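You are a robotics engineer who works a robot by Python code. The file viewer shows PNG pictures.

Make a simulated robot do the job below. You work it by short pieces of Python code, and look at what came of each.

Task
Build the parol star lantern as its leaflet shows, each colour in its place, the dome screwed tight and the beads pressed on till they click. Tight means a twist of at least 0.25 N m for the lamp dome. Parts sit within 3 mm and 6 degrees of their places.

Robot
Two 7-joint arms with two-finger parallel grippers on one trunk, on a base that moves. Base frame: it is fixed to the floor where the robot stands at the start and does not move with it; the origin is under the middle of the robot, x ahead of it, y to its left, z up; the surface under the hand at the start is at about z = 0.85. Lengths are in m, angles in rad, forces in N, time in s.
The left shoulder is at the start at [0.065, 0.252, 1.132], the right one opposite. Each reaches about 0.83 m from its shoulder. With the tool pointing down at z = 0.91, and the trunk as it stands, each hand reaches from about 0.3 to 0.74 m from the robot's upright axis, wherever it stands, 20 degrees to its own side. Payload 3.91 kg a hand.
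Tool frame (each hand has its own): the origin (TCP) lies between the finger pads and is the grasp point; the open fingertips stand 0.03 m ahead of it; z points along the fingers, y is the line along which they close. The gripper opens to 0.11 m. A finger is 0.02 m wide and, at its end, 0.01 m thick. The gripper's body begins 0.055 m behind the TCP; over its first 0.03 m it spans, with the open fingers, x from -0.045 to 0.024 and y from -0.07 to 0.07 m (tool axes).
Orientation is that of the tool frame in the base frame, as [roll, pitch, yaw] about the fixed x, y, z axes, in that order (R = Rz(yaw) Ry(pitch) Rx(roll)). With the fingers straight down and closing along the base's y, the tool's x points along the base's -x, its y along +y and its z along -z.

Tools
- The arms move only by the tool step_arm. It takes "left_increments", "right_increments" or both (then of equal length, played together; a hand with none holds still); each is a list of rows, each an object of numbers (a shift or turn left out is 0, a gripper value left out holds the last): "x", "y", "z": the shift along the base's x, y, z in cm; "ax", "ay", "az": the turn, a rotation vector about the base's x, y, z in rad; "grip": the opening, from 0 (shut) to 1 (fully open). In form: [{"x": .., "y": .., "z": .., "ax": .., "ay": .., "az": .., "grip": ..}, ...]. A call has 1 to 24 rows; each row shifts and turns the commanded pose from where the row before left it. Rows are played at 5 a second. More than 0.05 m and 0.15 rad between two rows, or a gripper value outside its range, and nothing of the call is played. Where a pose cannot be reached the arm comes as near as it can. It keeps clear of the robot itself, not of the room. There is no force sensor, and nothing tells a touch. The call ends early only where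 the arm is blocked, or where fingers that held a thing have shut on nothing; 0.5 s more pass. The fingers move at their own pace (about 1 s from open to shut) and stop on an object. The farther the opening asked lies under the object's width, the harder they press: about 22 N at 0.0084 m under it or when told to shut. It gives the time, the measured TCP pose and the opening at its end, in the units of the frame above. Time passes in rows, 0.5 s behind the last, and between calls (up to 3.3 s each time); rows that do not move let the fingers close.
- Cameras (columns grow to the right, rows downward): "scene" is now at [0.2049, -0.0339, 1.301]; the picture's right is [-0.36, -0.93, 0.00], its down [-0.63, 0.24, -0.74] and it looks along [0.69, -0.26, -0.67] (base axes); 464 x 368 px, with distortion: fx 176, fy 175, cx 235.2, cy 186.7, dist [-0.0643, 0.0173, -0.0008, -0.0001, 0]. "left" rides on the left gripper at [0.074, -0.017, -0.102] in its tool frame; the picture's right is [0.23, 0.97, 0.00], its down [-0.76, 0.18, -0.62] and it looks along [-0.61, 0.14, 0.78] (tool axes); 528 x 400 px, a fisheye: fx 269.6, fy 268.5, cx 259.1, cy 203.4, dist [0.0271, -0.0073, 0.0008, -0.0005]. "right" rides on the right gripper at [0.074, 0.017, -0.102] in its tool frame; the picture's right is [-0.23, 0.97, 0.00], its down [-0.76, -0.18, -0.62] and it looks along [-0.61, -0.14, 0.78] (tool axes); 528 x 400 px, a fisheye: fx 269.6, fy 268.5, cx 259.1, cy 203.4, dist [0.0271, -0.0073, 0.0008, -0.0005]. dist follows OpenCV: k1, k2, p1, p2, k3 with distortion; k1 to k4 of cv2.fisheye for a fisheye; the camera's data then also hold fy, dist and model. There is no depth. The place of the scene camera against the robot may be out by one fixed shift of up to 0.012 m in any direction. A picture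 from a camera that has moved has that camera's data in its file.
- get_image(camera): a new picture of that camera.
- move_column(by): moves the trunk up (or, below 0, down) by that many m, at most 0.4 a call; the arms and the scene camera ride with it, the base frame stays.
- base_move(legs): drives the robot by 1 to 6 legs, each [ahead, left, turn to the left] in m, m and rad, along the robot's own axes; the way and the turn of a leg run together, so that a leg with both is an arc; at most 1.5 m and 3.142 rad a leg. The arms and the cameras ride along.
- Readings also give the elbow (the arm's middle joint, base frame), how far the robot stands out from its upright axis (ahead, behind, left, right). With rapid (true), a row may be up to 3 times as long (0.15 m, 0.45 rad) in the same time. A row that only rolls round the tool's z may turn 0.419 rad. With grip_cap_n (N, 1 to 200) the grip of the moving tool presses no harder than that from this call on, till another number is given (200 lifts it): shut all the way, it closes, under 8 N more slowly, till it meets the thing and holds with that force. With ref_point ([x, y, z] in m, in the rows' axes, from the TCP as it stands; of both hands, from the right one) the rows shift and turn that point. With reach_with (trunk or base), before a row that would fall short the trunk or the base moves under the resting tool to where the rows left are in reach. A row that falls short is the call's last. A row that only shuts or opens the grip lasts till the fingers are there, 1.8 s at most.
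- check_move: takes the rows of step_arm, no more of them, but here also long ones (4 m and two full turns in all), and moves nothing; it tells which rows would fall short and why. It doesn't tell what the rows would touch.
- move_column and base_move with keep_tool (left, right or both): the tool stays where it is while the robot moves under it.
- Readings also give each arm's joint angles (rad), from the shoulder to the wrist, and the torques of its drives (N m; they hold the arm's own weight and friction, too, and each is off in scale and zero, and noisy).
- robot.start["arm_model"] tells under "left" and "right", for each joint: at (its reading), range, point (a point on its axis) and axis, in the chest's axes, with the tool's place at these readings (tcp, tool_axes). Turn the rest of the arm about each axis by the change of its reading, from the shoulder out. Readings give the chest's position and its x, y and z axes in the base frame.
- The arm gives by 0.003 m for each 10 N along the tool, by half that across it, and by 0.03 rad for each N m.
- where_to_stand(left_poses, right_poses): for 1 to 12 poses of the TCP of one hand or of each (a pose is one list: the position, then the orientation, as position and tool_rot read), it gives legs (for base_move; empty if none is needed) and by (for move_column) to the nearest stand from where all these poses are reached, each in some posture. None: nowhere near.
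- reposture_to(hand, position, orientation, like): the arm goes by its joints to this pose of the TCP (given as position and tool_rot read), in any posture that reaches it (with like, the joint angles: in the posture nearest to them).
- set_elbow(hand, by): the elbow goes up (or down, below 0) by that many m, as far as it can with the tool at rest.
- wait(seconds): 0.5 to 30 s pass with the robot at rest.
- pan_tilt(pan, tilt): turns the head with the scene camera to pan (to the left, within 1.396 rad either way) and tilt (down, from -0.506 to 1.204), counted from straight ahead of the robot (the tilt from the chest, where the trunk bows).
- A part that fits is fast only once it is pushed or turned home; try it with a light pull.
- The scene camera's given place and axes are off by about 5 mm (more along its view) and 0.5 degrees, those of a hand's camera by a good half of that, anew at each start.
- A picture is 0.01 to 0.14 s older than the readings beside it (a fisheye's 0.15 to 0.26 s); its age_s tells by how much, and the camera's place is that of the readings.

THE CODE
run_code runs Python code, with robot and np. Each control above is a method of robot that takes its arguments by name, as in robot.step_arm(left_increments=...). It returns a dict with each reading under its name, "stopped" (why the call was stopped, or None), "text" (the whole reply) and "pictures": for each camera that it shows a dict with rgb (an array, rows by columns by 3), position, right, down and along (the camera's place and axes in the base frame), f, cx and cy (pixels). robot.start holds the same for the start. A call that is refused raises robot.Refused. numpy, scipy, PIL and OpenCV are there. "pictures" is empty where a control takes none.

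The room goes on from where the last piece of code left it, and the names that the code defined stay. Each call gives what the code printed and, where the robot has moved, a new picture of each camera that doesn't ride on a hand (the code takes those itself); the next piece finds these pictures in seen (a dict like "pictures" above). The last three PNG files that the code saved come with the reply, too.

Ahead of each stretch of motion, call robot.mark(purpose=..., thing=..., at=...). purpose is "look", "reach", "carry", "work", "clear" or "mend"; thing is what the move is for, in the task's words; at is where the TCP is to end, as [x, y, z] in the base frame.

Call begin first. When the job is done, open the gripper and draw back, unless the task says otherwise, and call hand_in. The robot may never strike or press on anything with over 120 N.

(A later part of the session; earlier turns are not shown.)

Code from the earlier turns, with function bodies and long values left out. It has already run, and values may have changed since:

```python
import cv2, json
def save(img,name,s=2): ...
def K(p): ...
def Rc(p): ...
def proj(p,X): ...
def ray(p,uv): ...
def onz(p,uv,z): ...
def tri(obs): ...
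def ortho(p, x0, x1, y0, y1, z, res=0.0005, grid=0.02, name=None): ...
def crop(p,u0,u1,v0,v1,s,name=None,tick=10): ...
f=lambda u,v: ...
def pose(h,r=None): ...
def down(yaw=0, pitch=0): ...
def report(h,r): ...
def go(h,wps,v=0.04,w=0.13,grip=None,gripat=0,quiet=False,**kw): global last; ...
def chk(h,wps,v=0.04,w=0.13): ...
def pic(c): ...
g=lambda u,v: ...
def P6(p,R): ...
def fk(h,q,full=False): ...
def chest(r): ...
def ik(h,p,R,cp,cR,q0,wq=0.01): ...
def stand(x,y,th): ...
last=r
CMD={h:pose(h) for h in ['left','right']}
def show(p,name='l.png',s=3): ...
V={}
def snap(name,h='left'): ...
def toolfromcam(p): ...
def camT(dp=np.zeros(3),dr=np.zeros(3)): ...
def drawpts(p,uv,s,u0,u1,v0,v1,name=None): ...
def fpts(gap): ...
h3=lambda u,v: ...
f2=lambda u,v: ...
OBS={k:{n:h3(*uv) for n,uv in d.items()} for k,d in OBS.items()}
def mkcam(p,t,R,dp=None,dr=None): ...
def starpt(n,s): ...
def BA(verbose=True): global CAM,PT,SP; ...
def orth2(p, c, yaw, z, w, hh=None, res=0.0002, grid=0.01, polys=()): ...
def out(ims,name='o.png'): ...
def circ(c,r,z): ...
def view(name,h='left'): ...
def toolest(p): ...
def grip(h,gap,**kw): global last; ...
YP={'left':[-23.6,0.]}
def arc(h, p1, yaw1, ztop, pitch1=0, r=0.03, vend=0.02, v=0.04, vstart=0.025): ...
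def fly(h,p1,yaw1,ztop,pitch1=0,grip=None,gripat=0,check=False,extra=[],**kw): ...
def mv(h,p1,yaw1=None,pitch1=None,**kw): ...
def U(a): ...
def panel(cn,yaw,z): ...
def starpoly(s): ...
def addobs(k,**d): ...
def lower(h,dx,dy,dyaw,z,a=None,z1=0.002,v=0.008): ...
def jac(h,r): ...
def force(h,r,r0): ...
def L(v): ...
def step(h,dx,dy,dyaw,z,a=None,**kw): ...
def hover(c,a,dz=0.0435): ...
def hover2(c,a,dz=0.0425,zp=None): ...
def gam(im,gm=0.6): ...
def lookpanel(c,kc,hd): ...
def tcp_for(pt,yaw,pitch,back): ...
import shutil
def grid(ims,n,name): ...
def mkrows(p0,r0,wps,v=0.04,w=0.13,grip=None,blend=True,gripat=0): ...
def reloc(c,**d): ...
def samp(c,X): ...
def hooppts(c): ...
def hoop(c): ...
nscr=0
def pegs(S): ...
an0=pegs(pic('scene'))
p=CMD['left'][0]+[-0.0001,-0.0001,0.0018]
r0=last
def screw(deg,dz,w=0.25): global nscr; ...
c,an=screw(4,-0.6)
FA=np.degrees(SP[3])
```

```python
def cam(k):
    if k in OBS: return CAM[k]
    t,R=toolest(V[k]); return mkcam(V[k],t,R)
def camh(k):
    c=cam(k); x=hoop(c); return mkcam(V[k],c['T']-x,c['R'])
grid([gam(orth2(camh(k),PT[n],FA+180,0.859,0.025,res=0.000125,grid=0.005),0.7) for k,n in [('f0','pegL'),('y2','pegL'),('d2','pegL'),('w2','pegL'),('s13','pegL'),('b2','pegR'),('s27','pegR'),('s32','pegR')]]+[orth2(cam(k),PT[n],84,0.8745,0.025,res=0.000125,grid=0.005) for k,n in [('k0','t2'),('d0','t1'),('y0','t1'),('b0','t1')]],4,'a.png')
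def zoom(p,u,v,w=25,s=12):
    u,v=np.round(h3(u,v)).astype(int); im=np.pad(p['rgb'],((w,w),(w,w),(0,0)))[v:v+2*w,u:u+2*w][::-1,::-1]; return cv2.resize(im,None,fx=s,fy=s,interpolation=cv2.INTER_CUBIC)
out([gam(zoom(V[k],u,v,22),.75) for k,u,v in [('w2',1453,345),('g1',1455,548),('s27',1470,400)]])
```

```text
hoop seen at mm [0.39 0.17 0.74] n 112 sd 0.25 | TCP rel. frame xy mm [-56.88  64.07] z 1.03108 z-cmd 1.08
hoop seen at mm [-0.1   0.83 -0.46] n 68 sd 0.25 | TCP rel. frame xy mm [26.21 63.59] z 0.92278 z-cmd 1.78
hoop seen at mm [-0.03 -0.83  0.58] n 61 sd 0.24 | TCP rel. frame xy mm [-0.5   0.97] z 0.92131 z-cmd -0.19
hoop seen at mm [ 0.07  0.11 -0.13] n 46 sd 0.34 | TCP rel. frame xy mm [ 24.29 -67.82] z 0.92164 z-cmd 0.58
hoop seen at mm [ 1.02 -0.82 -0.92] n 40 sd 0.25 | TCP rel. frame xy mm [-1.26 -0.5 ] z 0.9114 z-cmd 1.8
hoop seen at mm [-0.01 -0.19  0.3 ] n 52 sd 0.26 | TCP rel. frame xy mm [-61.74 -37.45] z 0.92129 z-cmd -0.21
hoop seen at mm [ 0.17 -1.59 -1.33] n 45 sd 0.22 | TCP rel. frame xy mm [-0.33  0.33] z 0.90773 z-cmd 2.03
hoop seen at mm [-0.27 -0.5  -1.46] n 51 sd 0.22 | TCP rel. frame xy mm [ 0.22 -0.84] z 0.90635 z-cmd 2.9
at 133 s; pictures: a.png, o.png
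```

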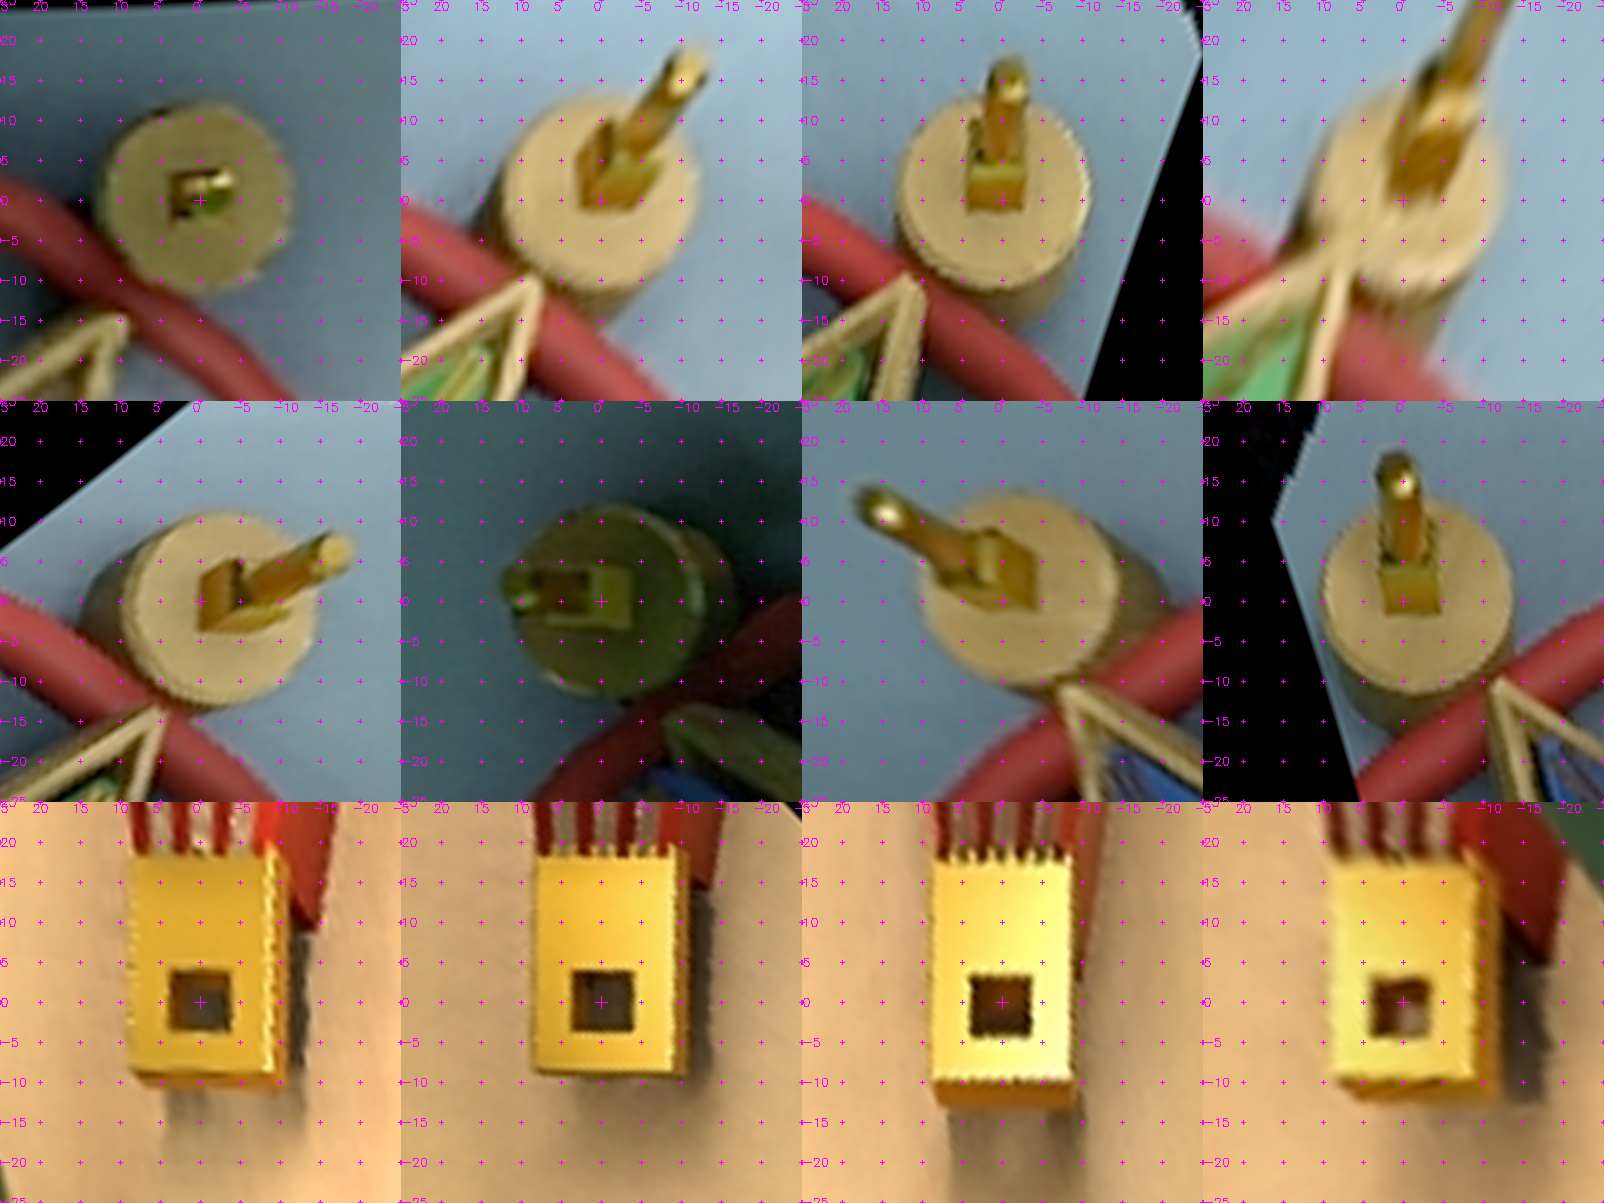

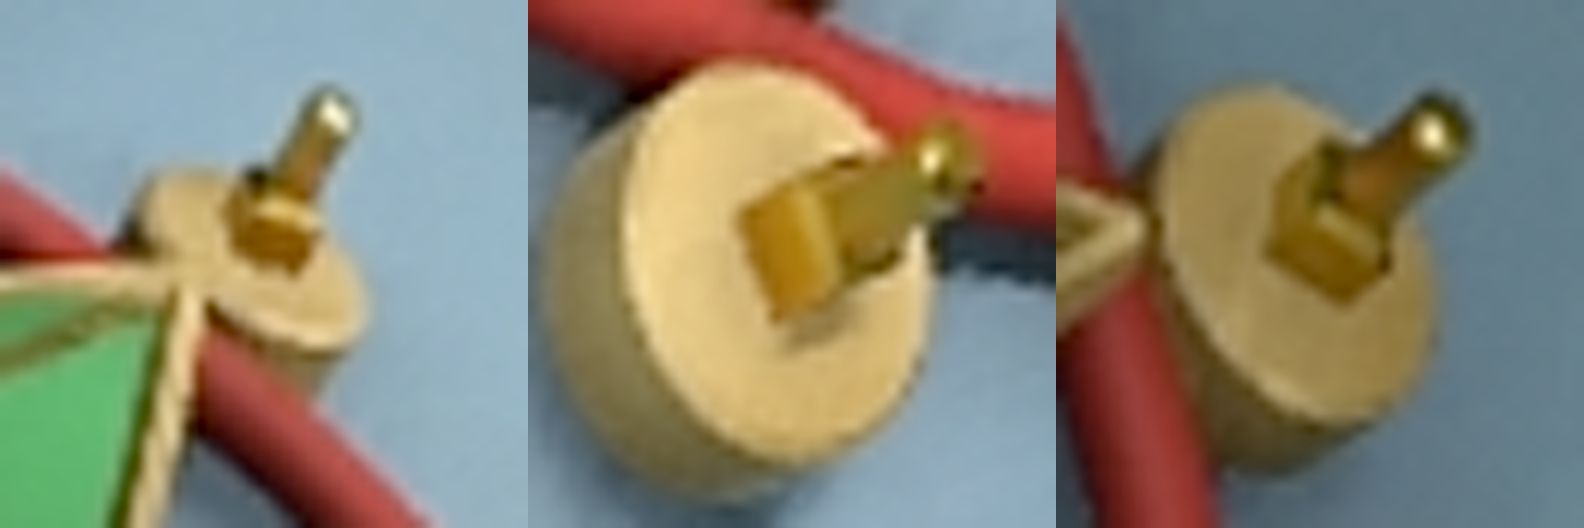

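```python
robot.mark(purpose='clear',thing='lamp dome',at=L(CMD['left'][0]+[0,0,0.06]))
r=mv('left',CMD['left'][0]+[0,0,0.003],grip=0.068)
c=view('d9'); hoop(c)
th=PT['t2'].copy(); tg=np.r_[th[:2],0.893]+U(83.7)*0.0205
robot.mark(purpose='reach',thing='first tassel',at=L(tg))
r=fly('left',tg+[0,0,0.024],83.7,0.975,grip=0.04,gripat=5)
c=view('t0'); show(c)
def rect(cn,yaw,x0,x1,w,z): return np.array([np.r_[(np.r_[cn[:2],0]+U(yaw)*x+U(yaw+90)*y)[:2],z] for x,y in [(x0,w),(x1,w),(x1,-w),(x0,-w)]])
out([orth2(c,th+U(83.7)*0.05,83.7,0.8745,0.04,0.075,res=0.000125,polys=[rect(th,83.7,-.004,.004,.004,.8745)])])
```

```text
left t 133.7 pos [ 0.6512 -0.4747  0.9074] err mm [-1.6  0.9  0.9] rot err deg [-0.12 -0.18 -0.03] gap 0.0687 stopped None
   q [2.047, 0.679, -1.684, 1.621, -1.574, 1.457, -0.349] tau [18.78, -0.13, 8.45, 1.03, 0.0, -0.29, -0.09]
d9 est-cmd mm [-0.   0.3  0.2] cam-derived [1.4 0.8 0.7] deg [-0.05 -0.15 -0.03]
hoop seen at mm [-0.67 -1.11  1.92] n 51 sd 0.24 | TCP rel. frame xy mm [0.76 0.02] z 0.90478 z-cmd -1.67
left t 137.3 pos [ 0.6373 -0.0363  0.9164] err mm [ 0.4 -0.5 -0.6] rot err deg [ 0.12  0.02 -0.24] gap 0.0394 stopped None
   q [2.175, 1.939, -1.747, 2.077, -1.641, 1.548, -0.932] tau [1.73, -2.13, 8.13, 1.36, 0.03, -0.28, -0.12]
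t0 est-cmd mm [ 0.1  0.1 -0. ] cam-derived [0.6 0.8 0.5] deg [ 0.15 -0.   -0.21]
at 137 s; pictures: scene, l.png, o.png
```

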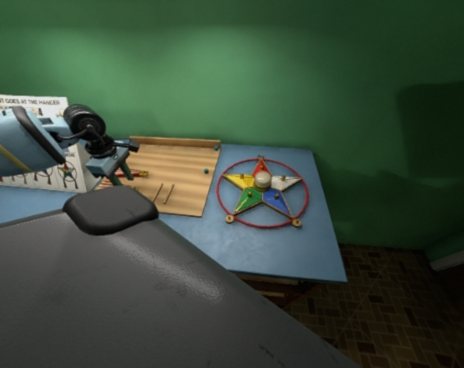

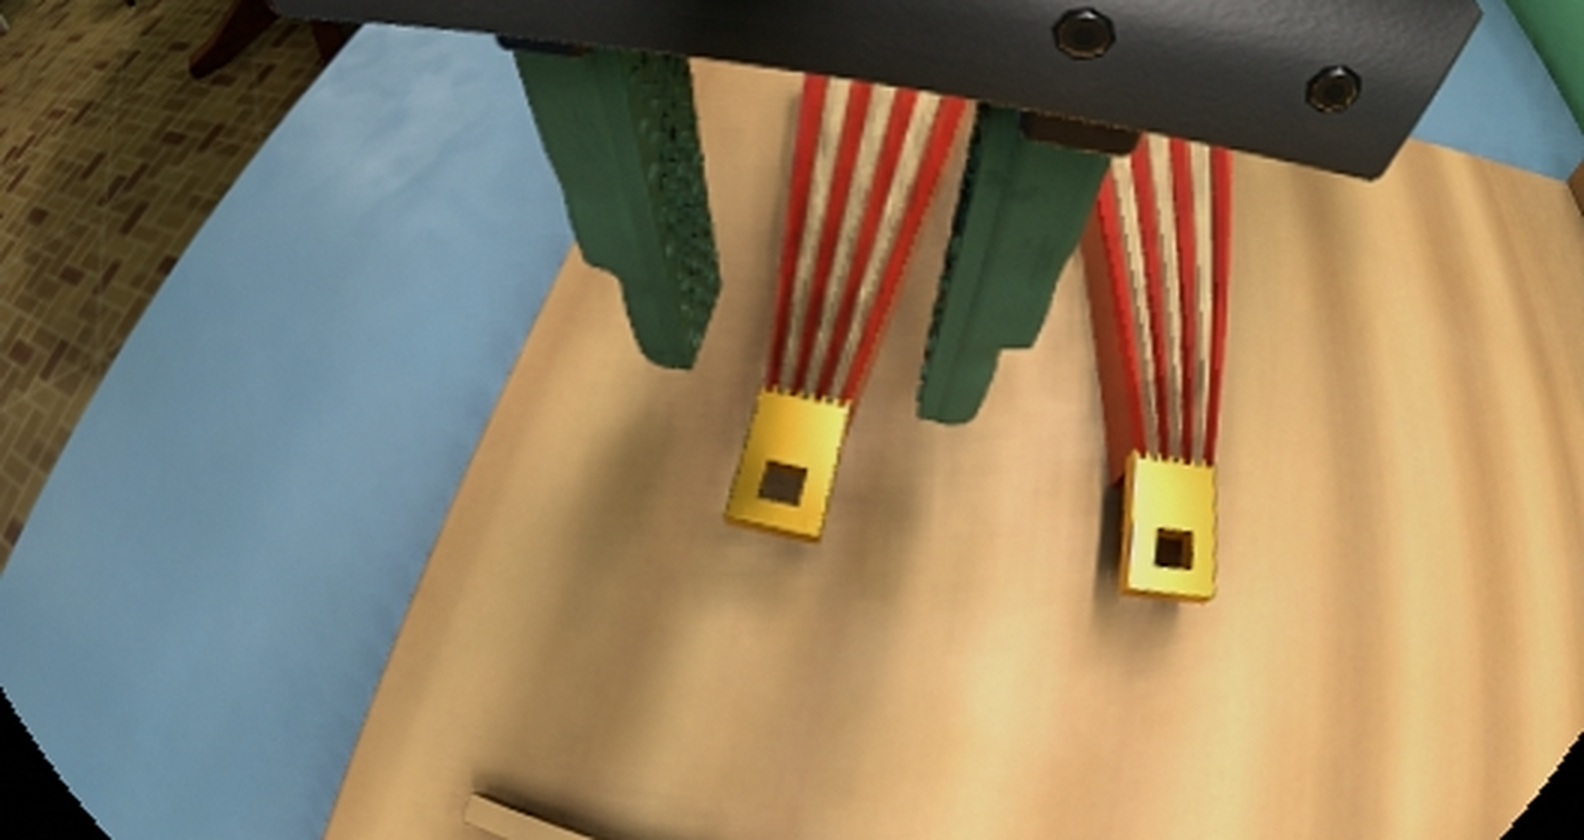

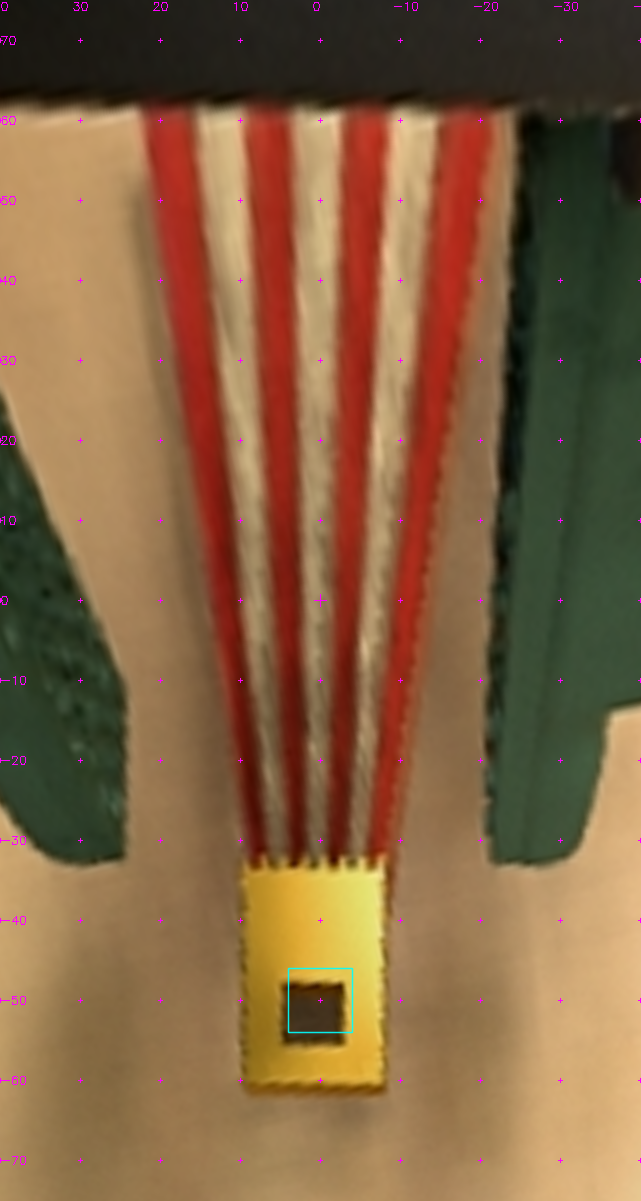

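```python
step('left',-1.7,0.8,-0.1,0.893,v=0.02)
grip('left',0)
c1=view('t1_'); out([orth2(c1,c1['T'],83.6,0.8745,0.03,0.04,res=0.0001)],'a.png')
TA=FA+180; PR=np.array([0.5128,-0.5598,0]); PL=np.array([0.5274,-0.3680,0])
tgt=PR+U(TA)*0.0205+[0,-0.0005,0.9065]
robot.mark(purpose='carry',thing='first tassel',at=L(tgt-[0,0,0.021]))
r=fly('left',tgt,TA,0.945)
c=view('t2_'); show(c); hoop(c)
def tashover(c,Pg,dz=0.0185):
    zr=c['T'][2]-dz
    out([gam(orth2(c,Pg,TA,z,0.025,0.03,res=0.0000625,grid=0.005,polys=pl),.8) for z,pl in [(0.860,[circ(Pg,.012,.86),rect(Pg,TA,-.0035,.0035,.0035,.86),circ(Pg,.0025,.876)]),(zr,[rect(Pg,TA,-.004,.004,.004,zr)])]])
tashover(c,PR)
```

```text
left t 138.5 pos [ 0.6361 -0.037   0.8944] err mm [0.2 0.4 1.4] rot err deg [ 0.1  -0.1  -0.14] gap 0.0394 stopped None
   q [2.142, 1.93, -1.798, 2.075, -1.67, 1.47, -0.92] tau [2.21, -1.29, 7.85, 1.67, 0.08, -0.24, -0.08]
left t 139.0 pos [ 0.6361 -0.0369  0.8944] err mm [0.2 0.5 1.4] rot err deg [ 0.16 -0.11 -0.14] gap 0.0188 stopped None
   q [2.142, 1.93, -1.798, 2.075, -1.67, 1.47, -0.92] tau [2.04, -2.41, 8.04, 1.43, 0.08, -0.25, -0.16]
t1_ est-cmd mm [-0.1  0.2  0.4] cam-derived [-1.   0.7  1. ] deg [ 0.17 -0.09 -0.13]
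left t 142.9 pos [ 0.4923 -0.5584  0.9062] err mm [-0.1  0.4 -0.3] rot err deg [-0.03  0.12 -0.3 ] gap 0.0188 stopped None
   q [2.07, 0.368, -1.716, 1.782, -1.573, 1.431, 1.944] tau [18.26, -0.64, 8.42, 1.08, -0.03, -0.29, -0.11]
t2_ est-cmd mm [-0.2 -0.  -0.2] cam-derived [-1.  -0.4 -0.8] deg [-0.08  0.1  -0.29]
hoop seen at mm [ 0.54 -1.76  0.07] n 38 sd 0.23 | TCP rel. frame xy mm [-161.03  -82.79] z 0.90626 z-cmd -0.24
at 143 s; pictures: scene, a.png, l.png, o.png
```

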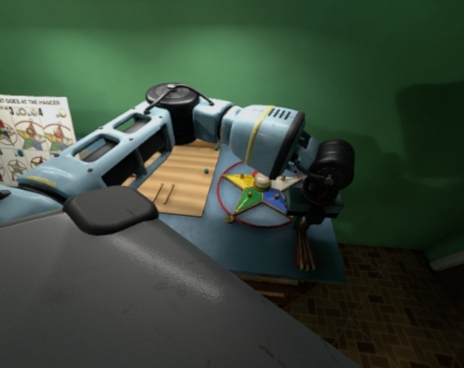

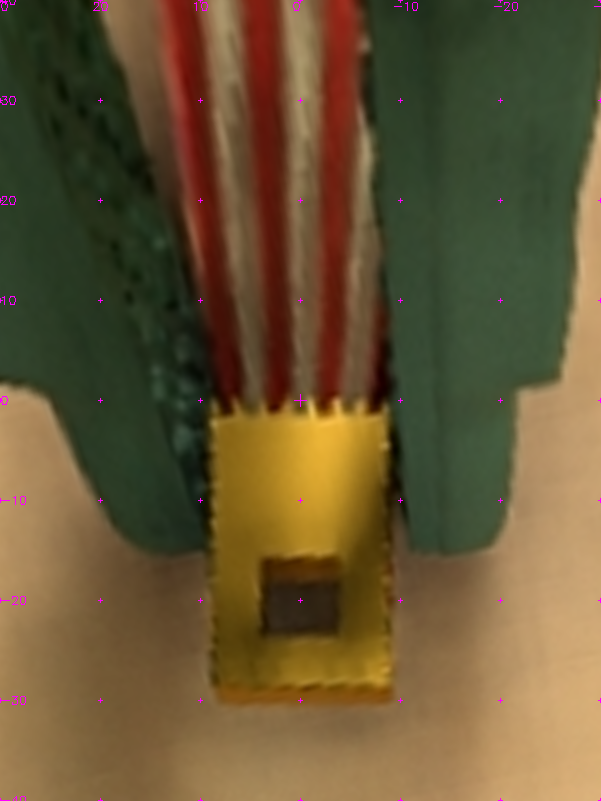

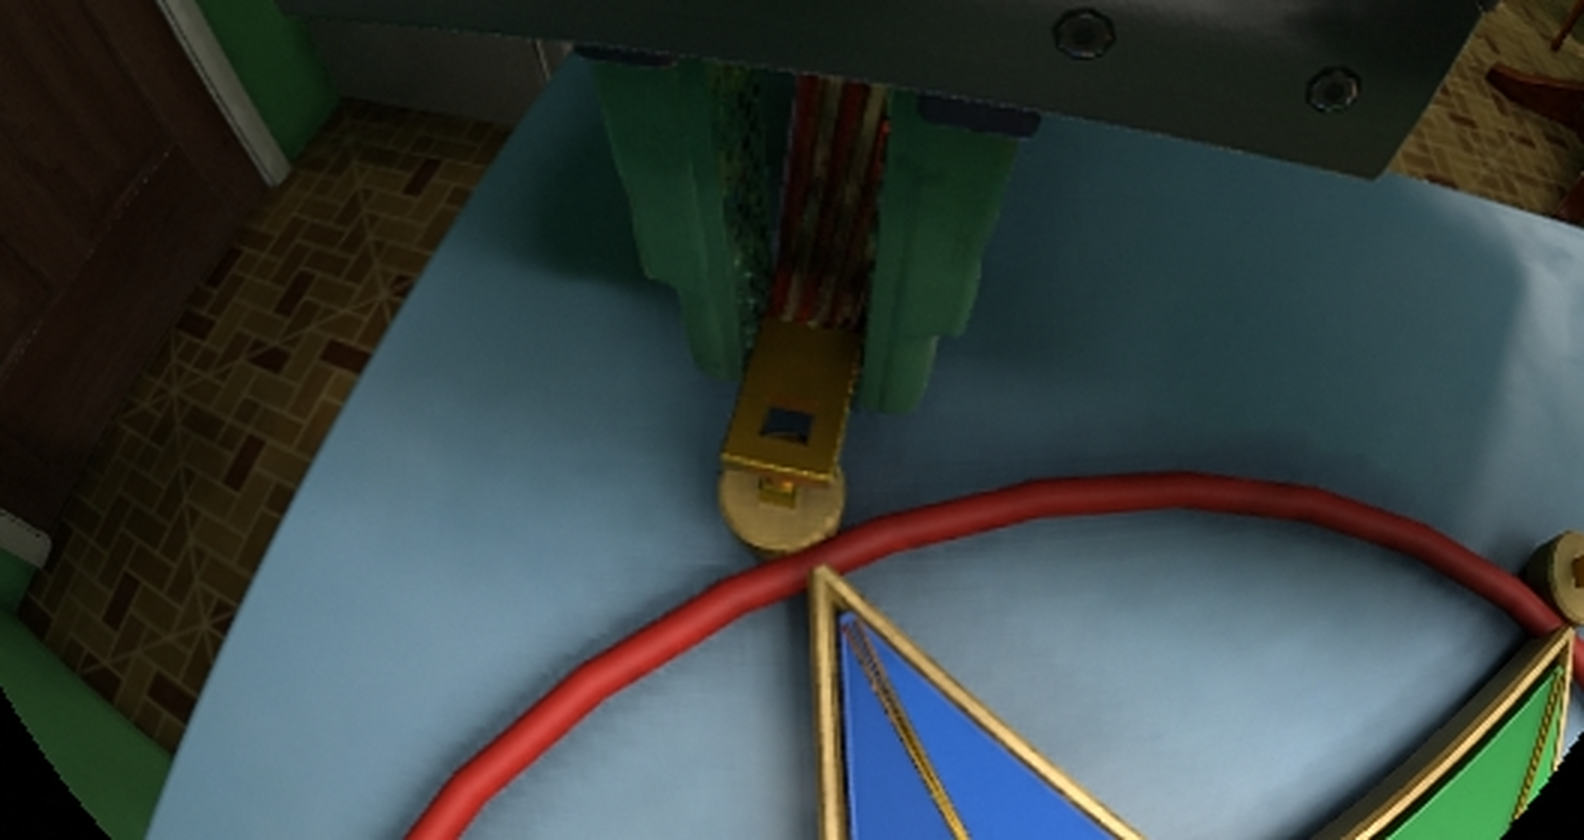

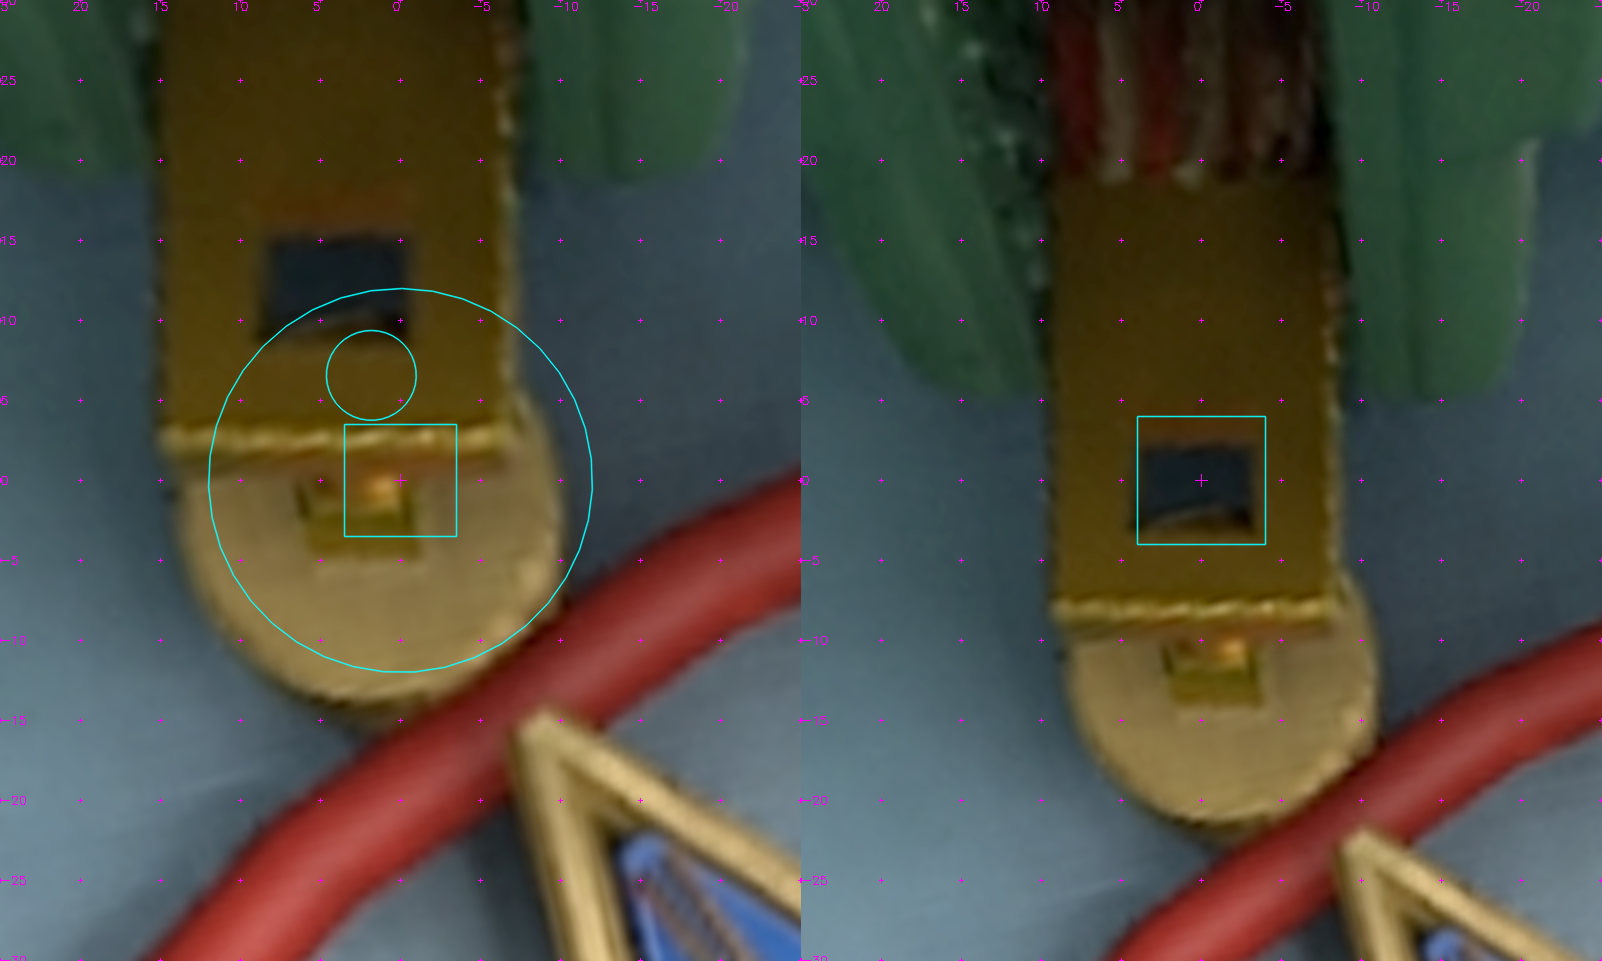

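```python
r0=last
r=lower('left',-2.4,1.5,0.2,0.8912,z1=0.0015); force('left',r,r0)
c=view('t3_'); hoop(c); PR2=PR+U(TA)*-0.0017+U(TA+90)*0.0019; tashover(c,PR2)
```

```text
left t 144.2 pos [ 0.4938 -0.5602  0.8913] err mm [-0.8  0.3  0.1] rot err deg [-0.09  0.06  0.01] gap 0.0188 stopped None
   q [2.063, 0.361, -1.747, 1.766, -1.585, 1.4, 1.944] tau [18.46, 0.12, 8.42, 1.19, 0.01, -0.3, -0.05]
force by tool N [0.2 0.3 0.4] dtau [ 0.2   0.76  0.    0.11  0.04 -0.01  0.06]
t3_ est-cmd mm [-0.3  0.1  0. ] cam-derived [-1.2  0.4  0.2] deg [-0.02  0.08 -0.06]
hoop seen at mm [ 0.32 -1.72 -0.78] n 38 sd 0.22 | TCP rel. frame xy mm [-158.68  -84.39] z 0.89201 z-cmd 0.81
at 144 s; pictures: scene, o.png
```

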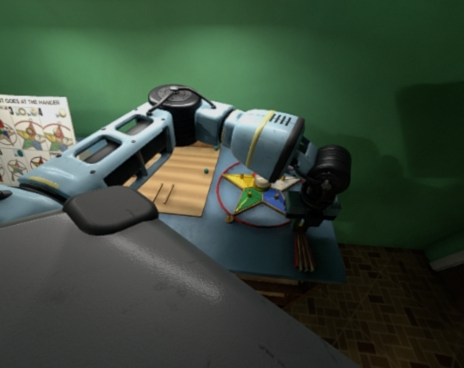

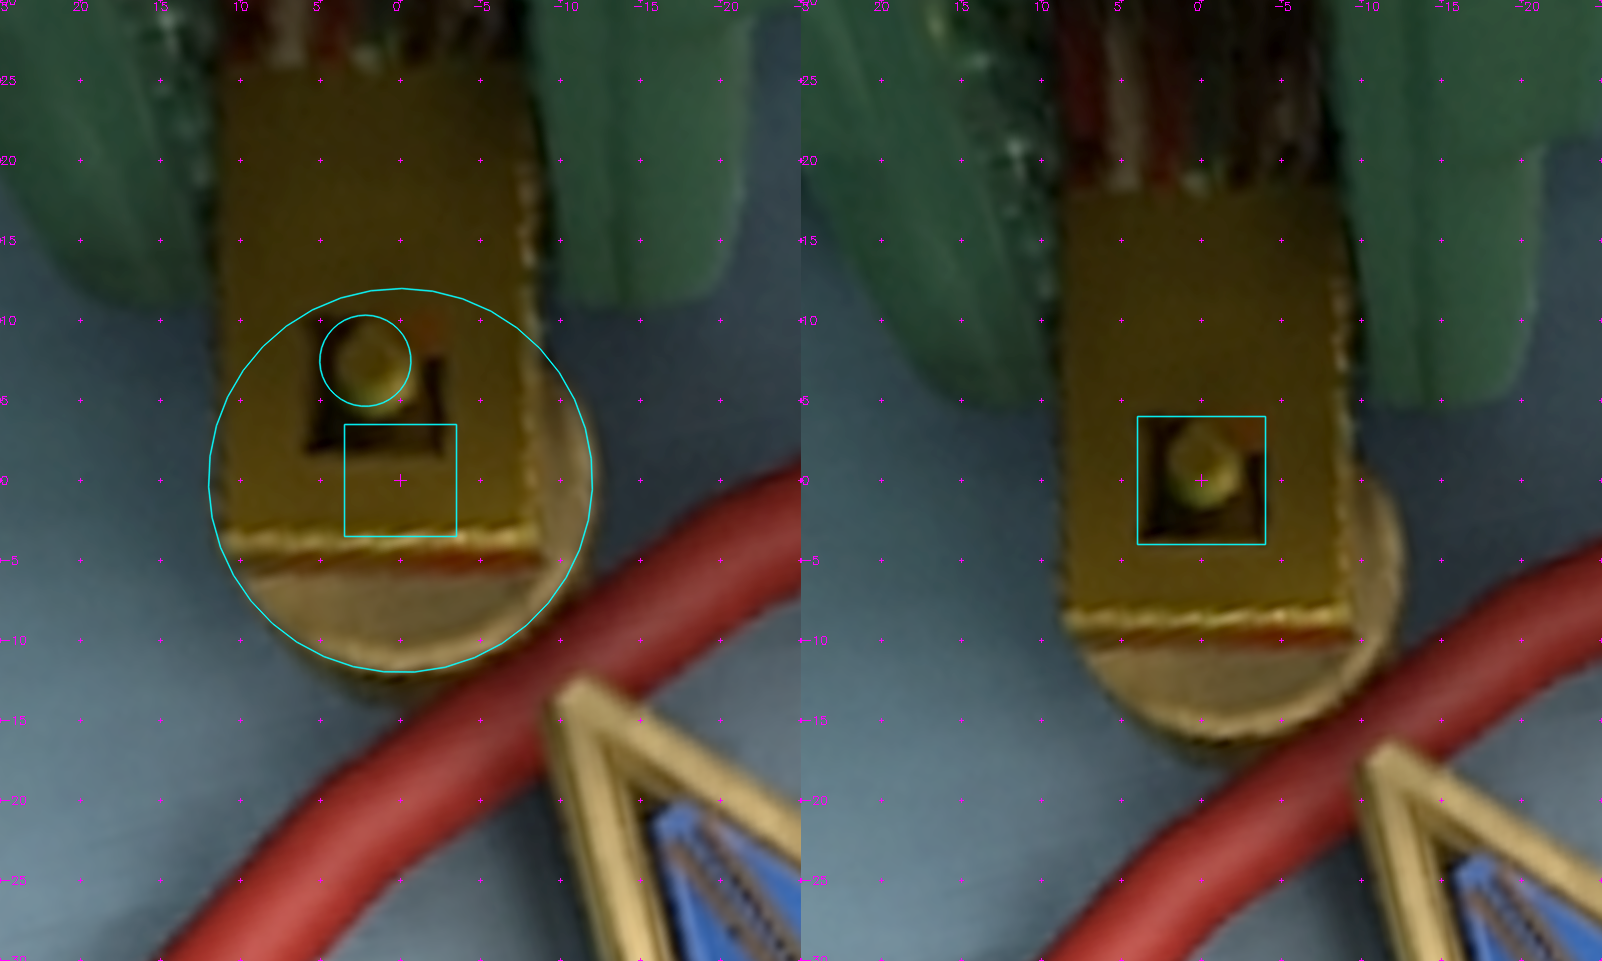

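```python
r=lower('left',-0.2,-0.05,0,0.8845,z1=0.001,v=0.004); force('left',r,r0)
c=view('t4_'); hoop(c); tashover(c,PR2)
```

```text
left t 145.4 pos [ 0.4929 -0.559   0.885 ] err mm [-1.9  1.4  0.5] rot err deg [-0.09  0.06  0.01] gap 0.0188 stopped None
   q [2.053, 0.36, -1.752, 1.765, -1.597, 1.391, 1.946] tau [18.08, -0.37, 7.93, 0.92, -0.06, -0.23, -0.09]
force by tool N [ 0.5  0.2 -0.9] dtau [-0.18  0.27 -0.49 -0.16 -0.03  0.06  0.02]
t4_ est-cmd mm [-0.5  0.3  0.2] cam-derived [-1.5  0.7  0.9] deg [-0.08  0.09 -0.06]
hoop seen at mm [ 0.3  -1.29 -0.72] n 38 sd 0.26 | TCP rel. frame xy mm [-158.66  -84.57] z 0.88543 z-cmd 0.93
at 145 s; pictures: scene, o.png
```

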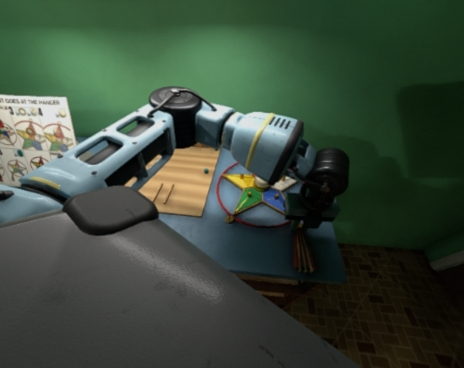

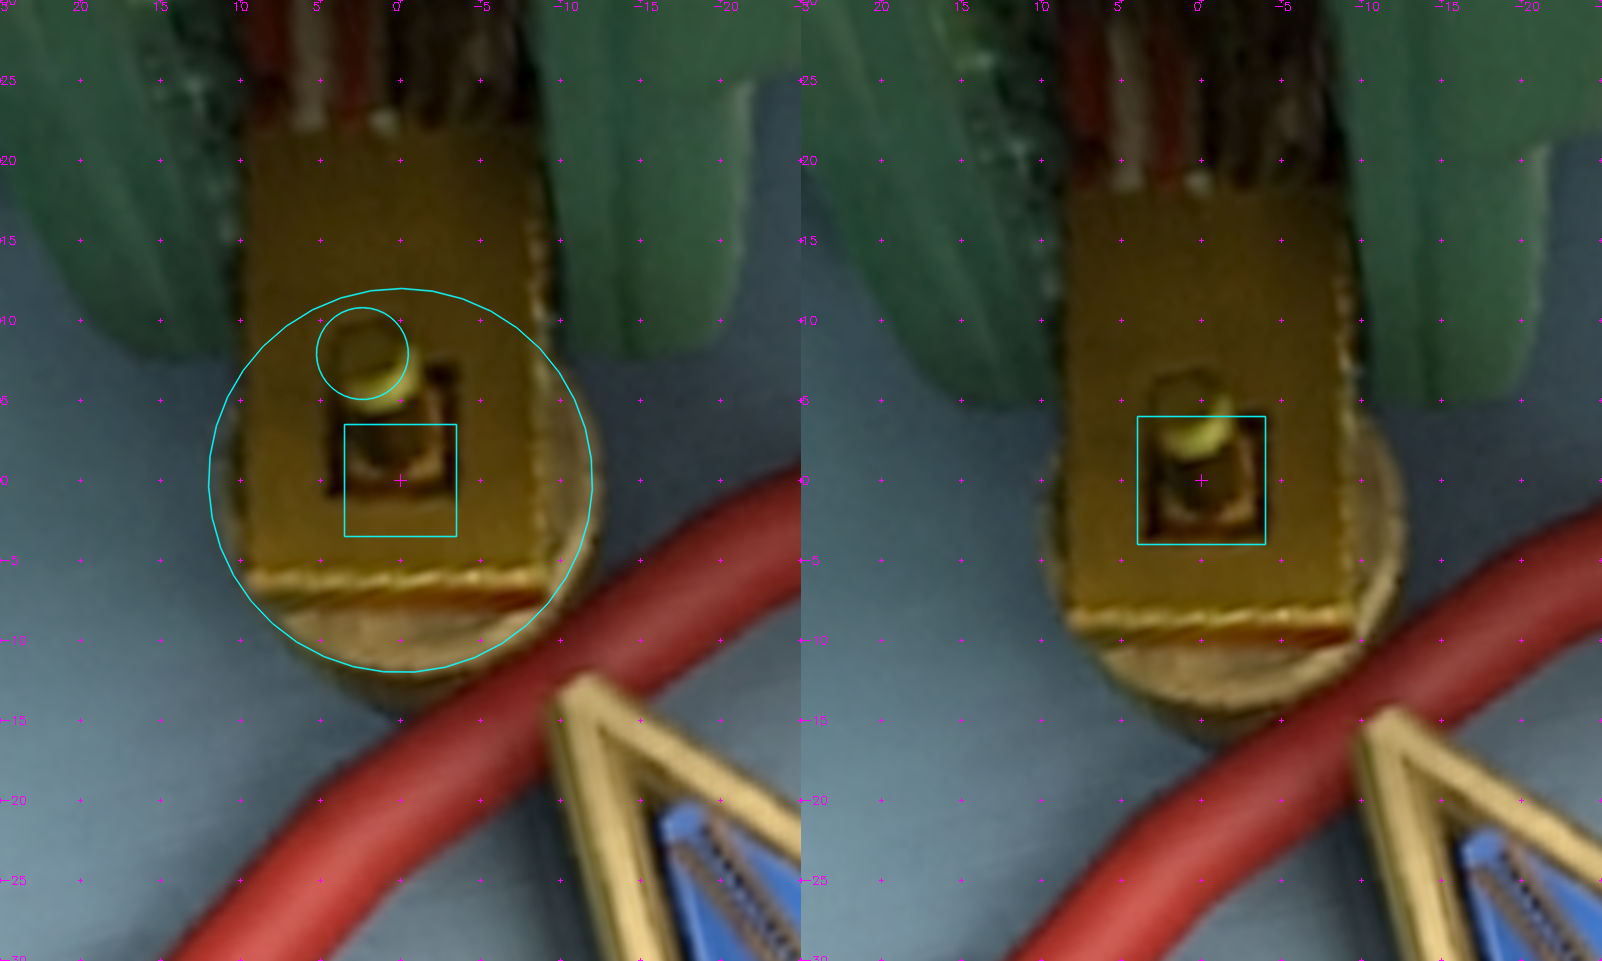

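```python
robot.mark(purpose='clear',thing='first tassel',at=L(CMD['left'][0]+[0,0,0.05]))
grip('left',0.038)
c=view('t5_'); hoop(c); tashover(c,PR2); shutil.copy('o.png','a.png')
th=onz(cam('t0'),h3(1174,549),0.8745)[0]; print(th,PT['t1']); tg=np.r_[th[:2],0.893]+U(83.7)*0.0205
robot.mark(purpose='reach',thing='second tassel',at=L(tg))
r=fly('left',tg+[0,0,0.024],83.7,0.955)
c=view('u0'); show(c)
out([orth2(c,th+U(83.7)*0.05,83.7,0.8745,0.04,0.075,res=0.000125,polys=[rect(th,83.7,-.004,.004,.004,.8745)])])
```

```text
left t 145.9 pos [ 0.493 -0.559  0.885] err mm [-1.8  1.4  0.5] rot err deg [-0.09  0.06  0.01] gap 0.0377 stopped None
   q [2.053, 0.36, -1.752, 1.765, -1.597, 1.391, 1.946] tau [18.38, -0.25, 8.34, 1.09, 0.06, -0.24, -0.05]
t5_ est-cmd mm [-0.5  0.3  0.2] cam-derived [-1.5  0.7  0.9] deg [-0.08  0.09 -0.06]
hoop seen at mm [ 0.17 -1.31  0.22] n 35 sd 0.25 | TCP rel. frame xy mm [-158.52  -84.55] z 0.88448 z-cmd -0.02
[ 0.7083 -0.0663  0.8745] [ 0.7089 -0.0645  0.8744]
left t 150.1 pos [ 0.7101 -0.0474  0.9181] err mm [-0.4 -1.5  1.1] rot err deg [-0.18 -0.07 -0.01] gap 0.0377 stopped None
   q [2.14, 1.738, -1.721, 1.806, -1.599, 1.515, -1.002] tau [5.63, -2.29, 8.43, 1.35, 0.02, -0.19, -0.05]
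u0 est-cmd mm [-0.2 -0.1  0.4] cam-derived [-1.1  0.9  1.4] deg [-0.12 -0.05 -0.04]
at 150 s; pictures: scene, a.png, l.png, o.png
```

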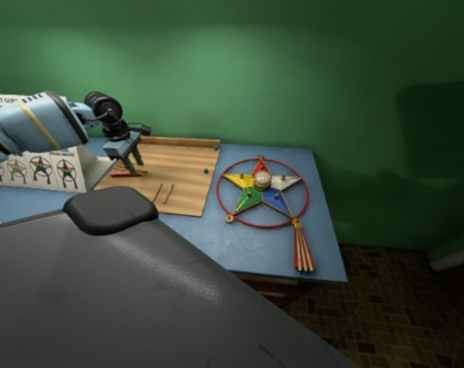

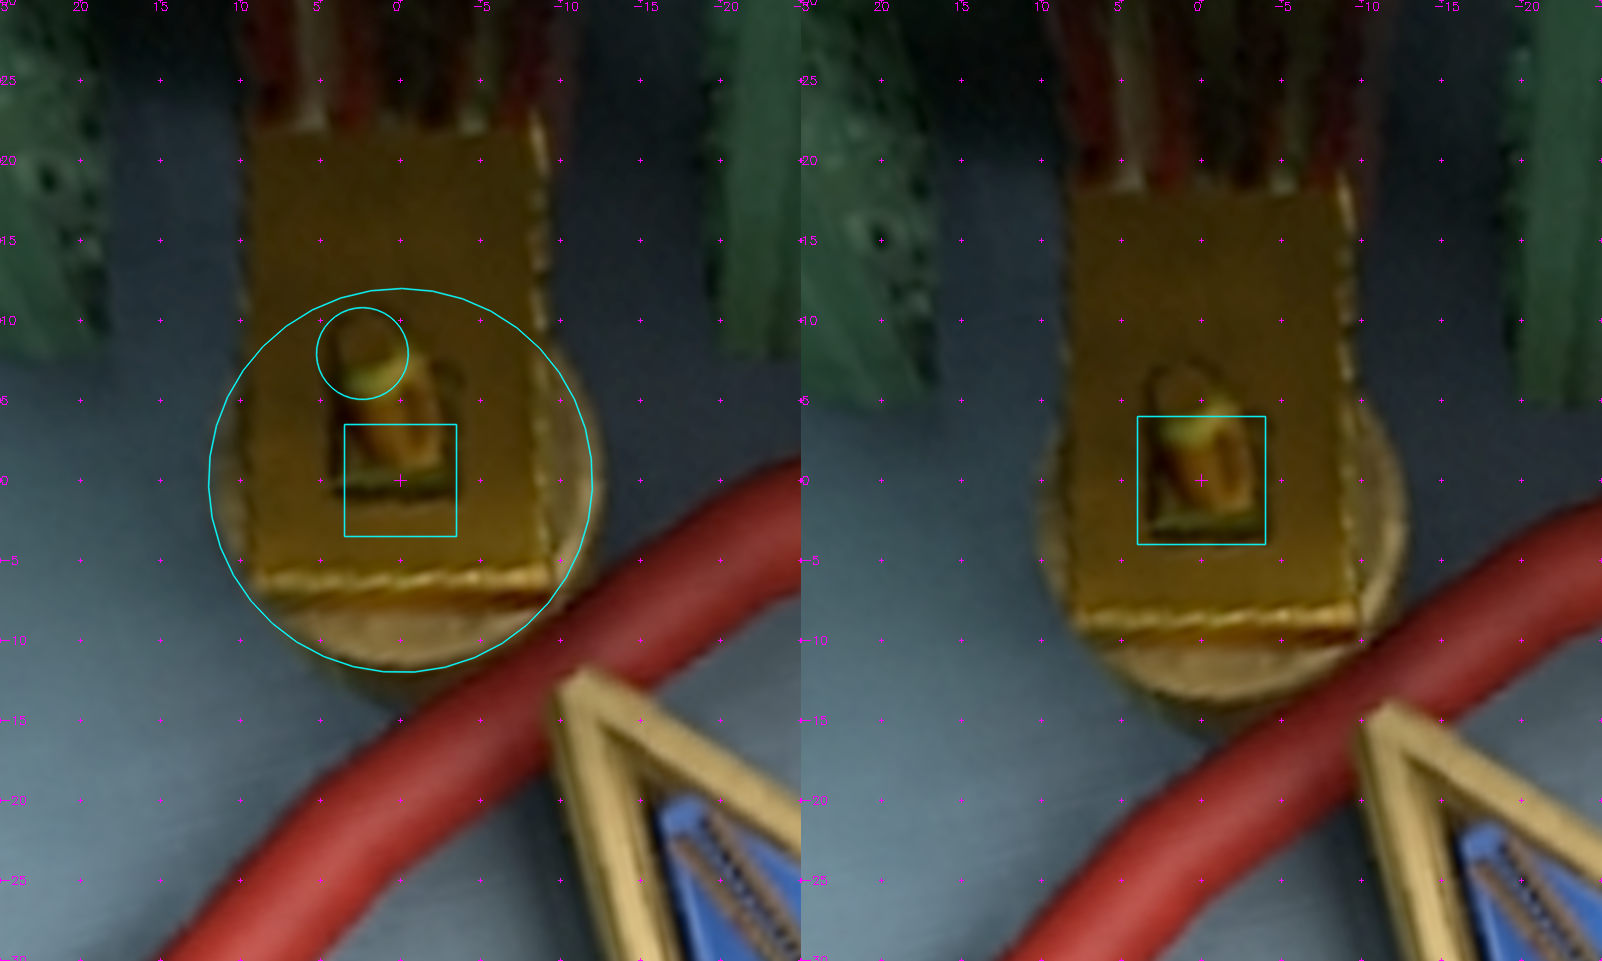

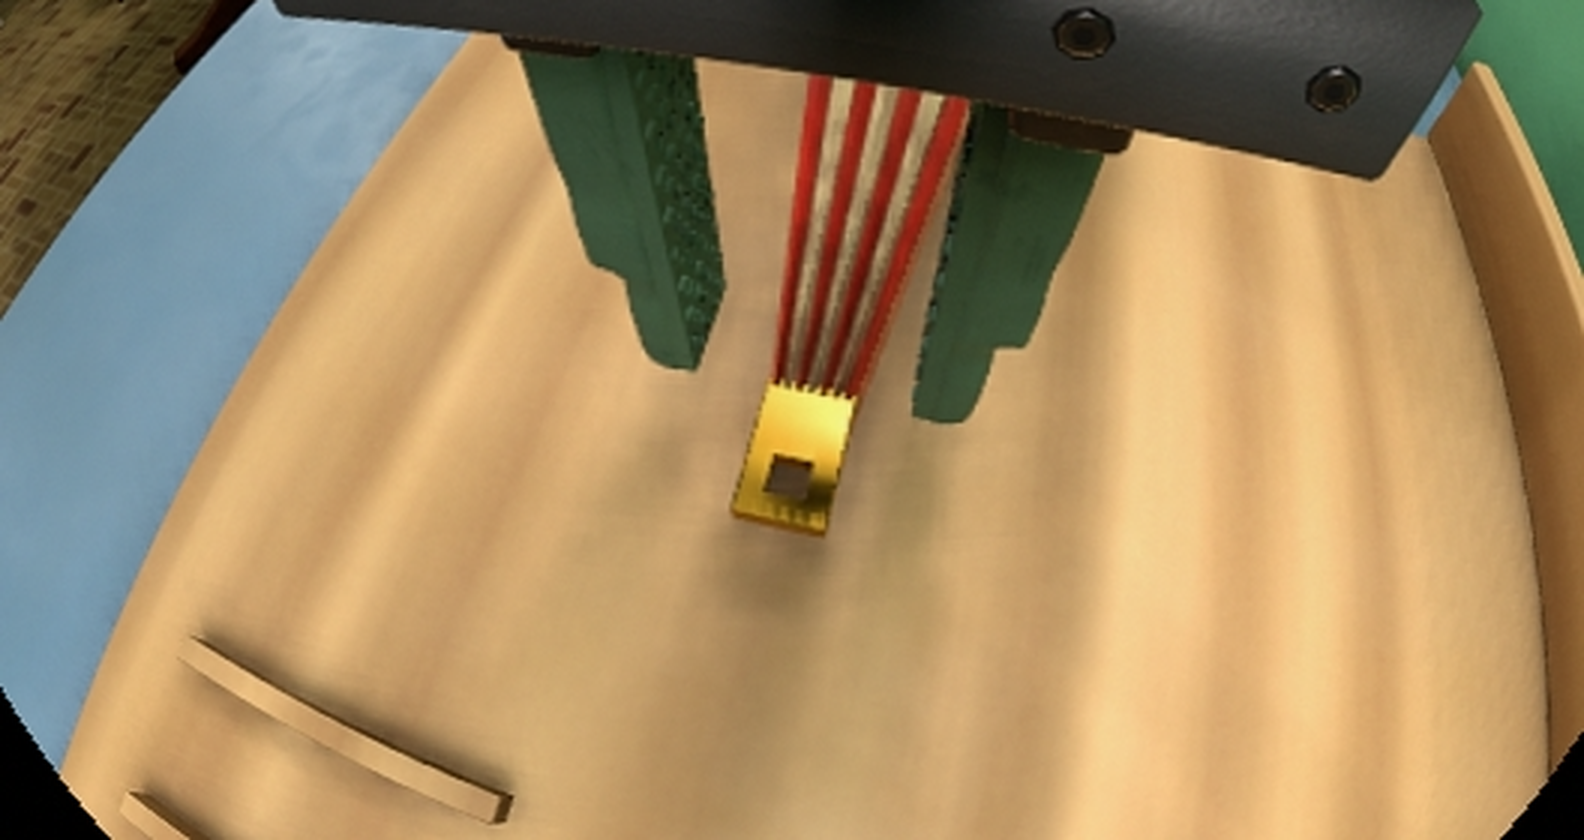

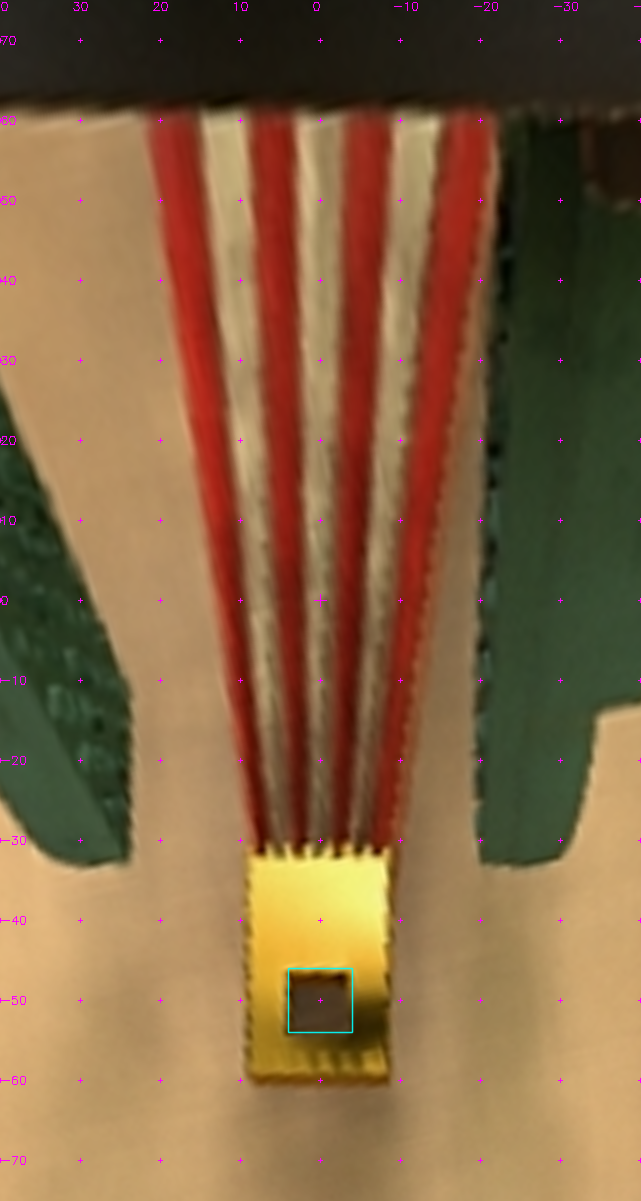

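```python
step('left',-0.3,0.1,0,0.893,v=0.02)
grip('left',0)
PL=np.array([0.5284,-0.3692,0])
tgt=PL+U(TA)*0.0198+[0,0,0.9065]
robot.mark(purpose='carry',thing='second tassel',at=L(tgt-[0,0,0.021]))
r=fly('left',tgt,TA,0.94)
c=view('u2'); show(c); hoop(c); tashover(c,PL)
```

```text
left t 151.1 pos [ 0.7102 -0.0447  0.8947] err mm [-0.2  1.5  1.7] rot err deg [-0.18 -0.07 -0.01] gap 0.0377 stopped None
   q [2.096, 1.733, -1.758, 1.801, -1.609, 1.436, -1.0] tau [4.98, -1.49, 8.18, 0.72, 0.07, -0.35, -0.17]
left t 151.7 pos [ 0.7102 -0.0448  0.8946] err mm [-0.2  1.4  1.6] rot err deg [-0.18 -0.07 -0.01] gap 0.019 stopped None
   q [2.096, 1.733, -1.758, 1.801, -1.609, 1.436, -1.0] tau [5.52, -0.86, 8.39, 1.23, 0.08, -0.27, -0.07]
left t 155.0 pos [ 0.5067 -0.368   0.9064] err mm [-2.  -0.3 -0.1] rot err deg [-0.17 -0.22 -0.19] gap 0.019 stopped None
   q [2.082, 0.956, -1.751, 2.34, -1.662, 1.449, 1.922] tau [12.79, -0.15, 7.18, 1.31, 0.15, -0.25, -0.14]
u2 est-cmd mm [-0.4 -0.1  0.2] cam-derived [-1.  -0.3  1.2] deg [-0.15 -0.17 -0.17]
hoop seen at mm [ 1.73 -0.99  2.28] n 39 sd 0.22 | TCP rel. frame xy mm [-146.2   107.41] z 0.90439 z-cmd -2.11
at 155 s; pictures: scene, l.png, o.png
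```

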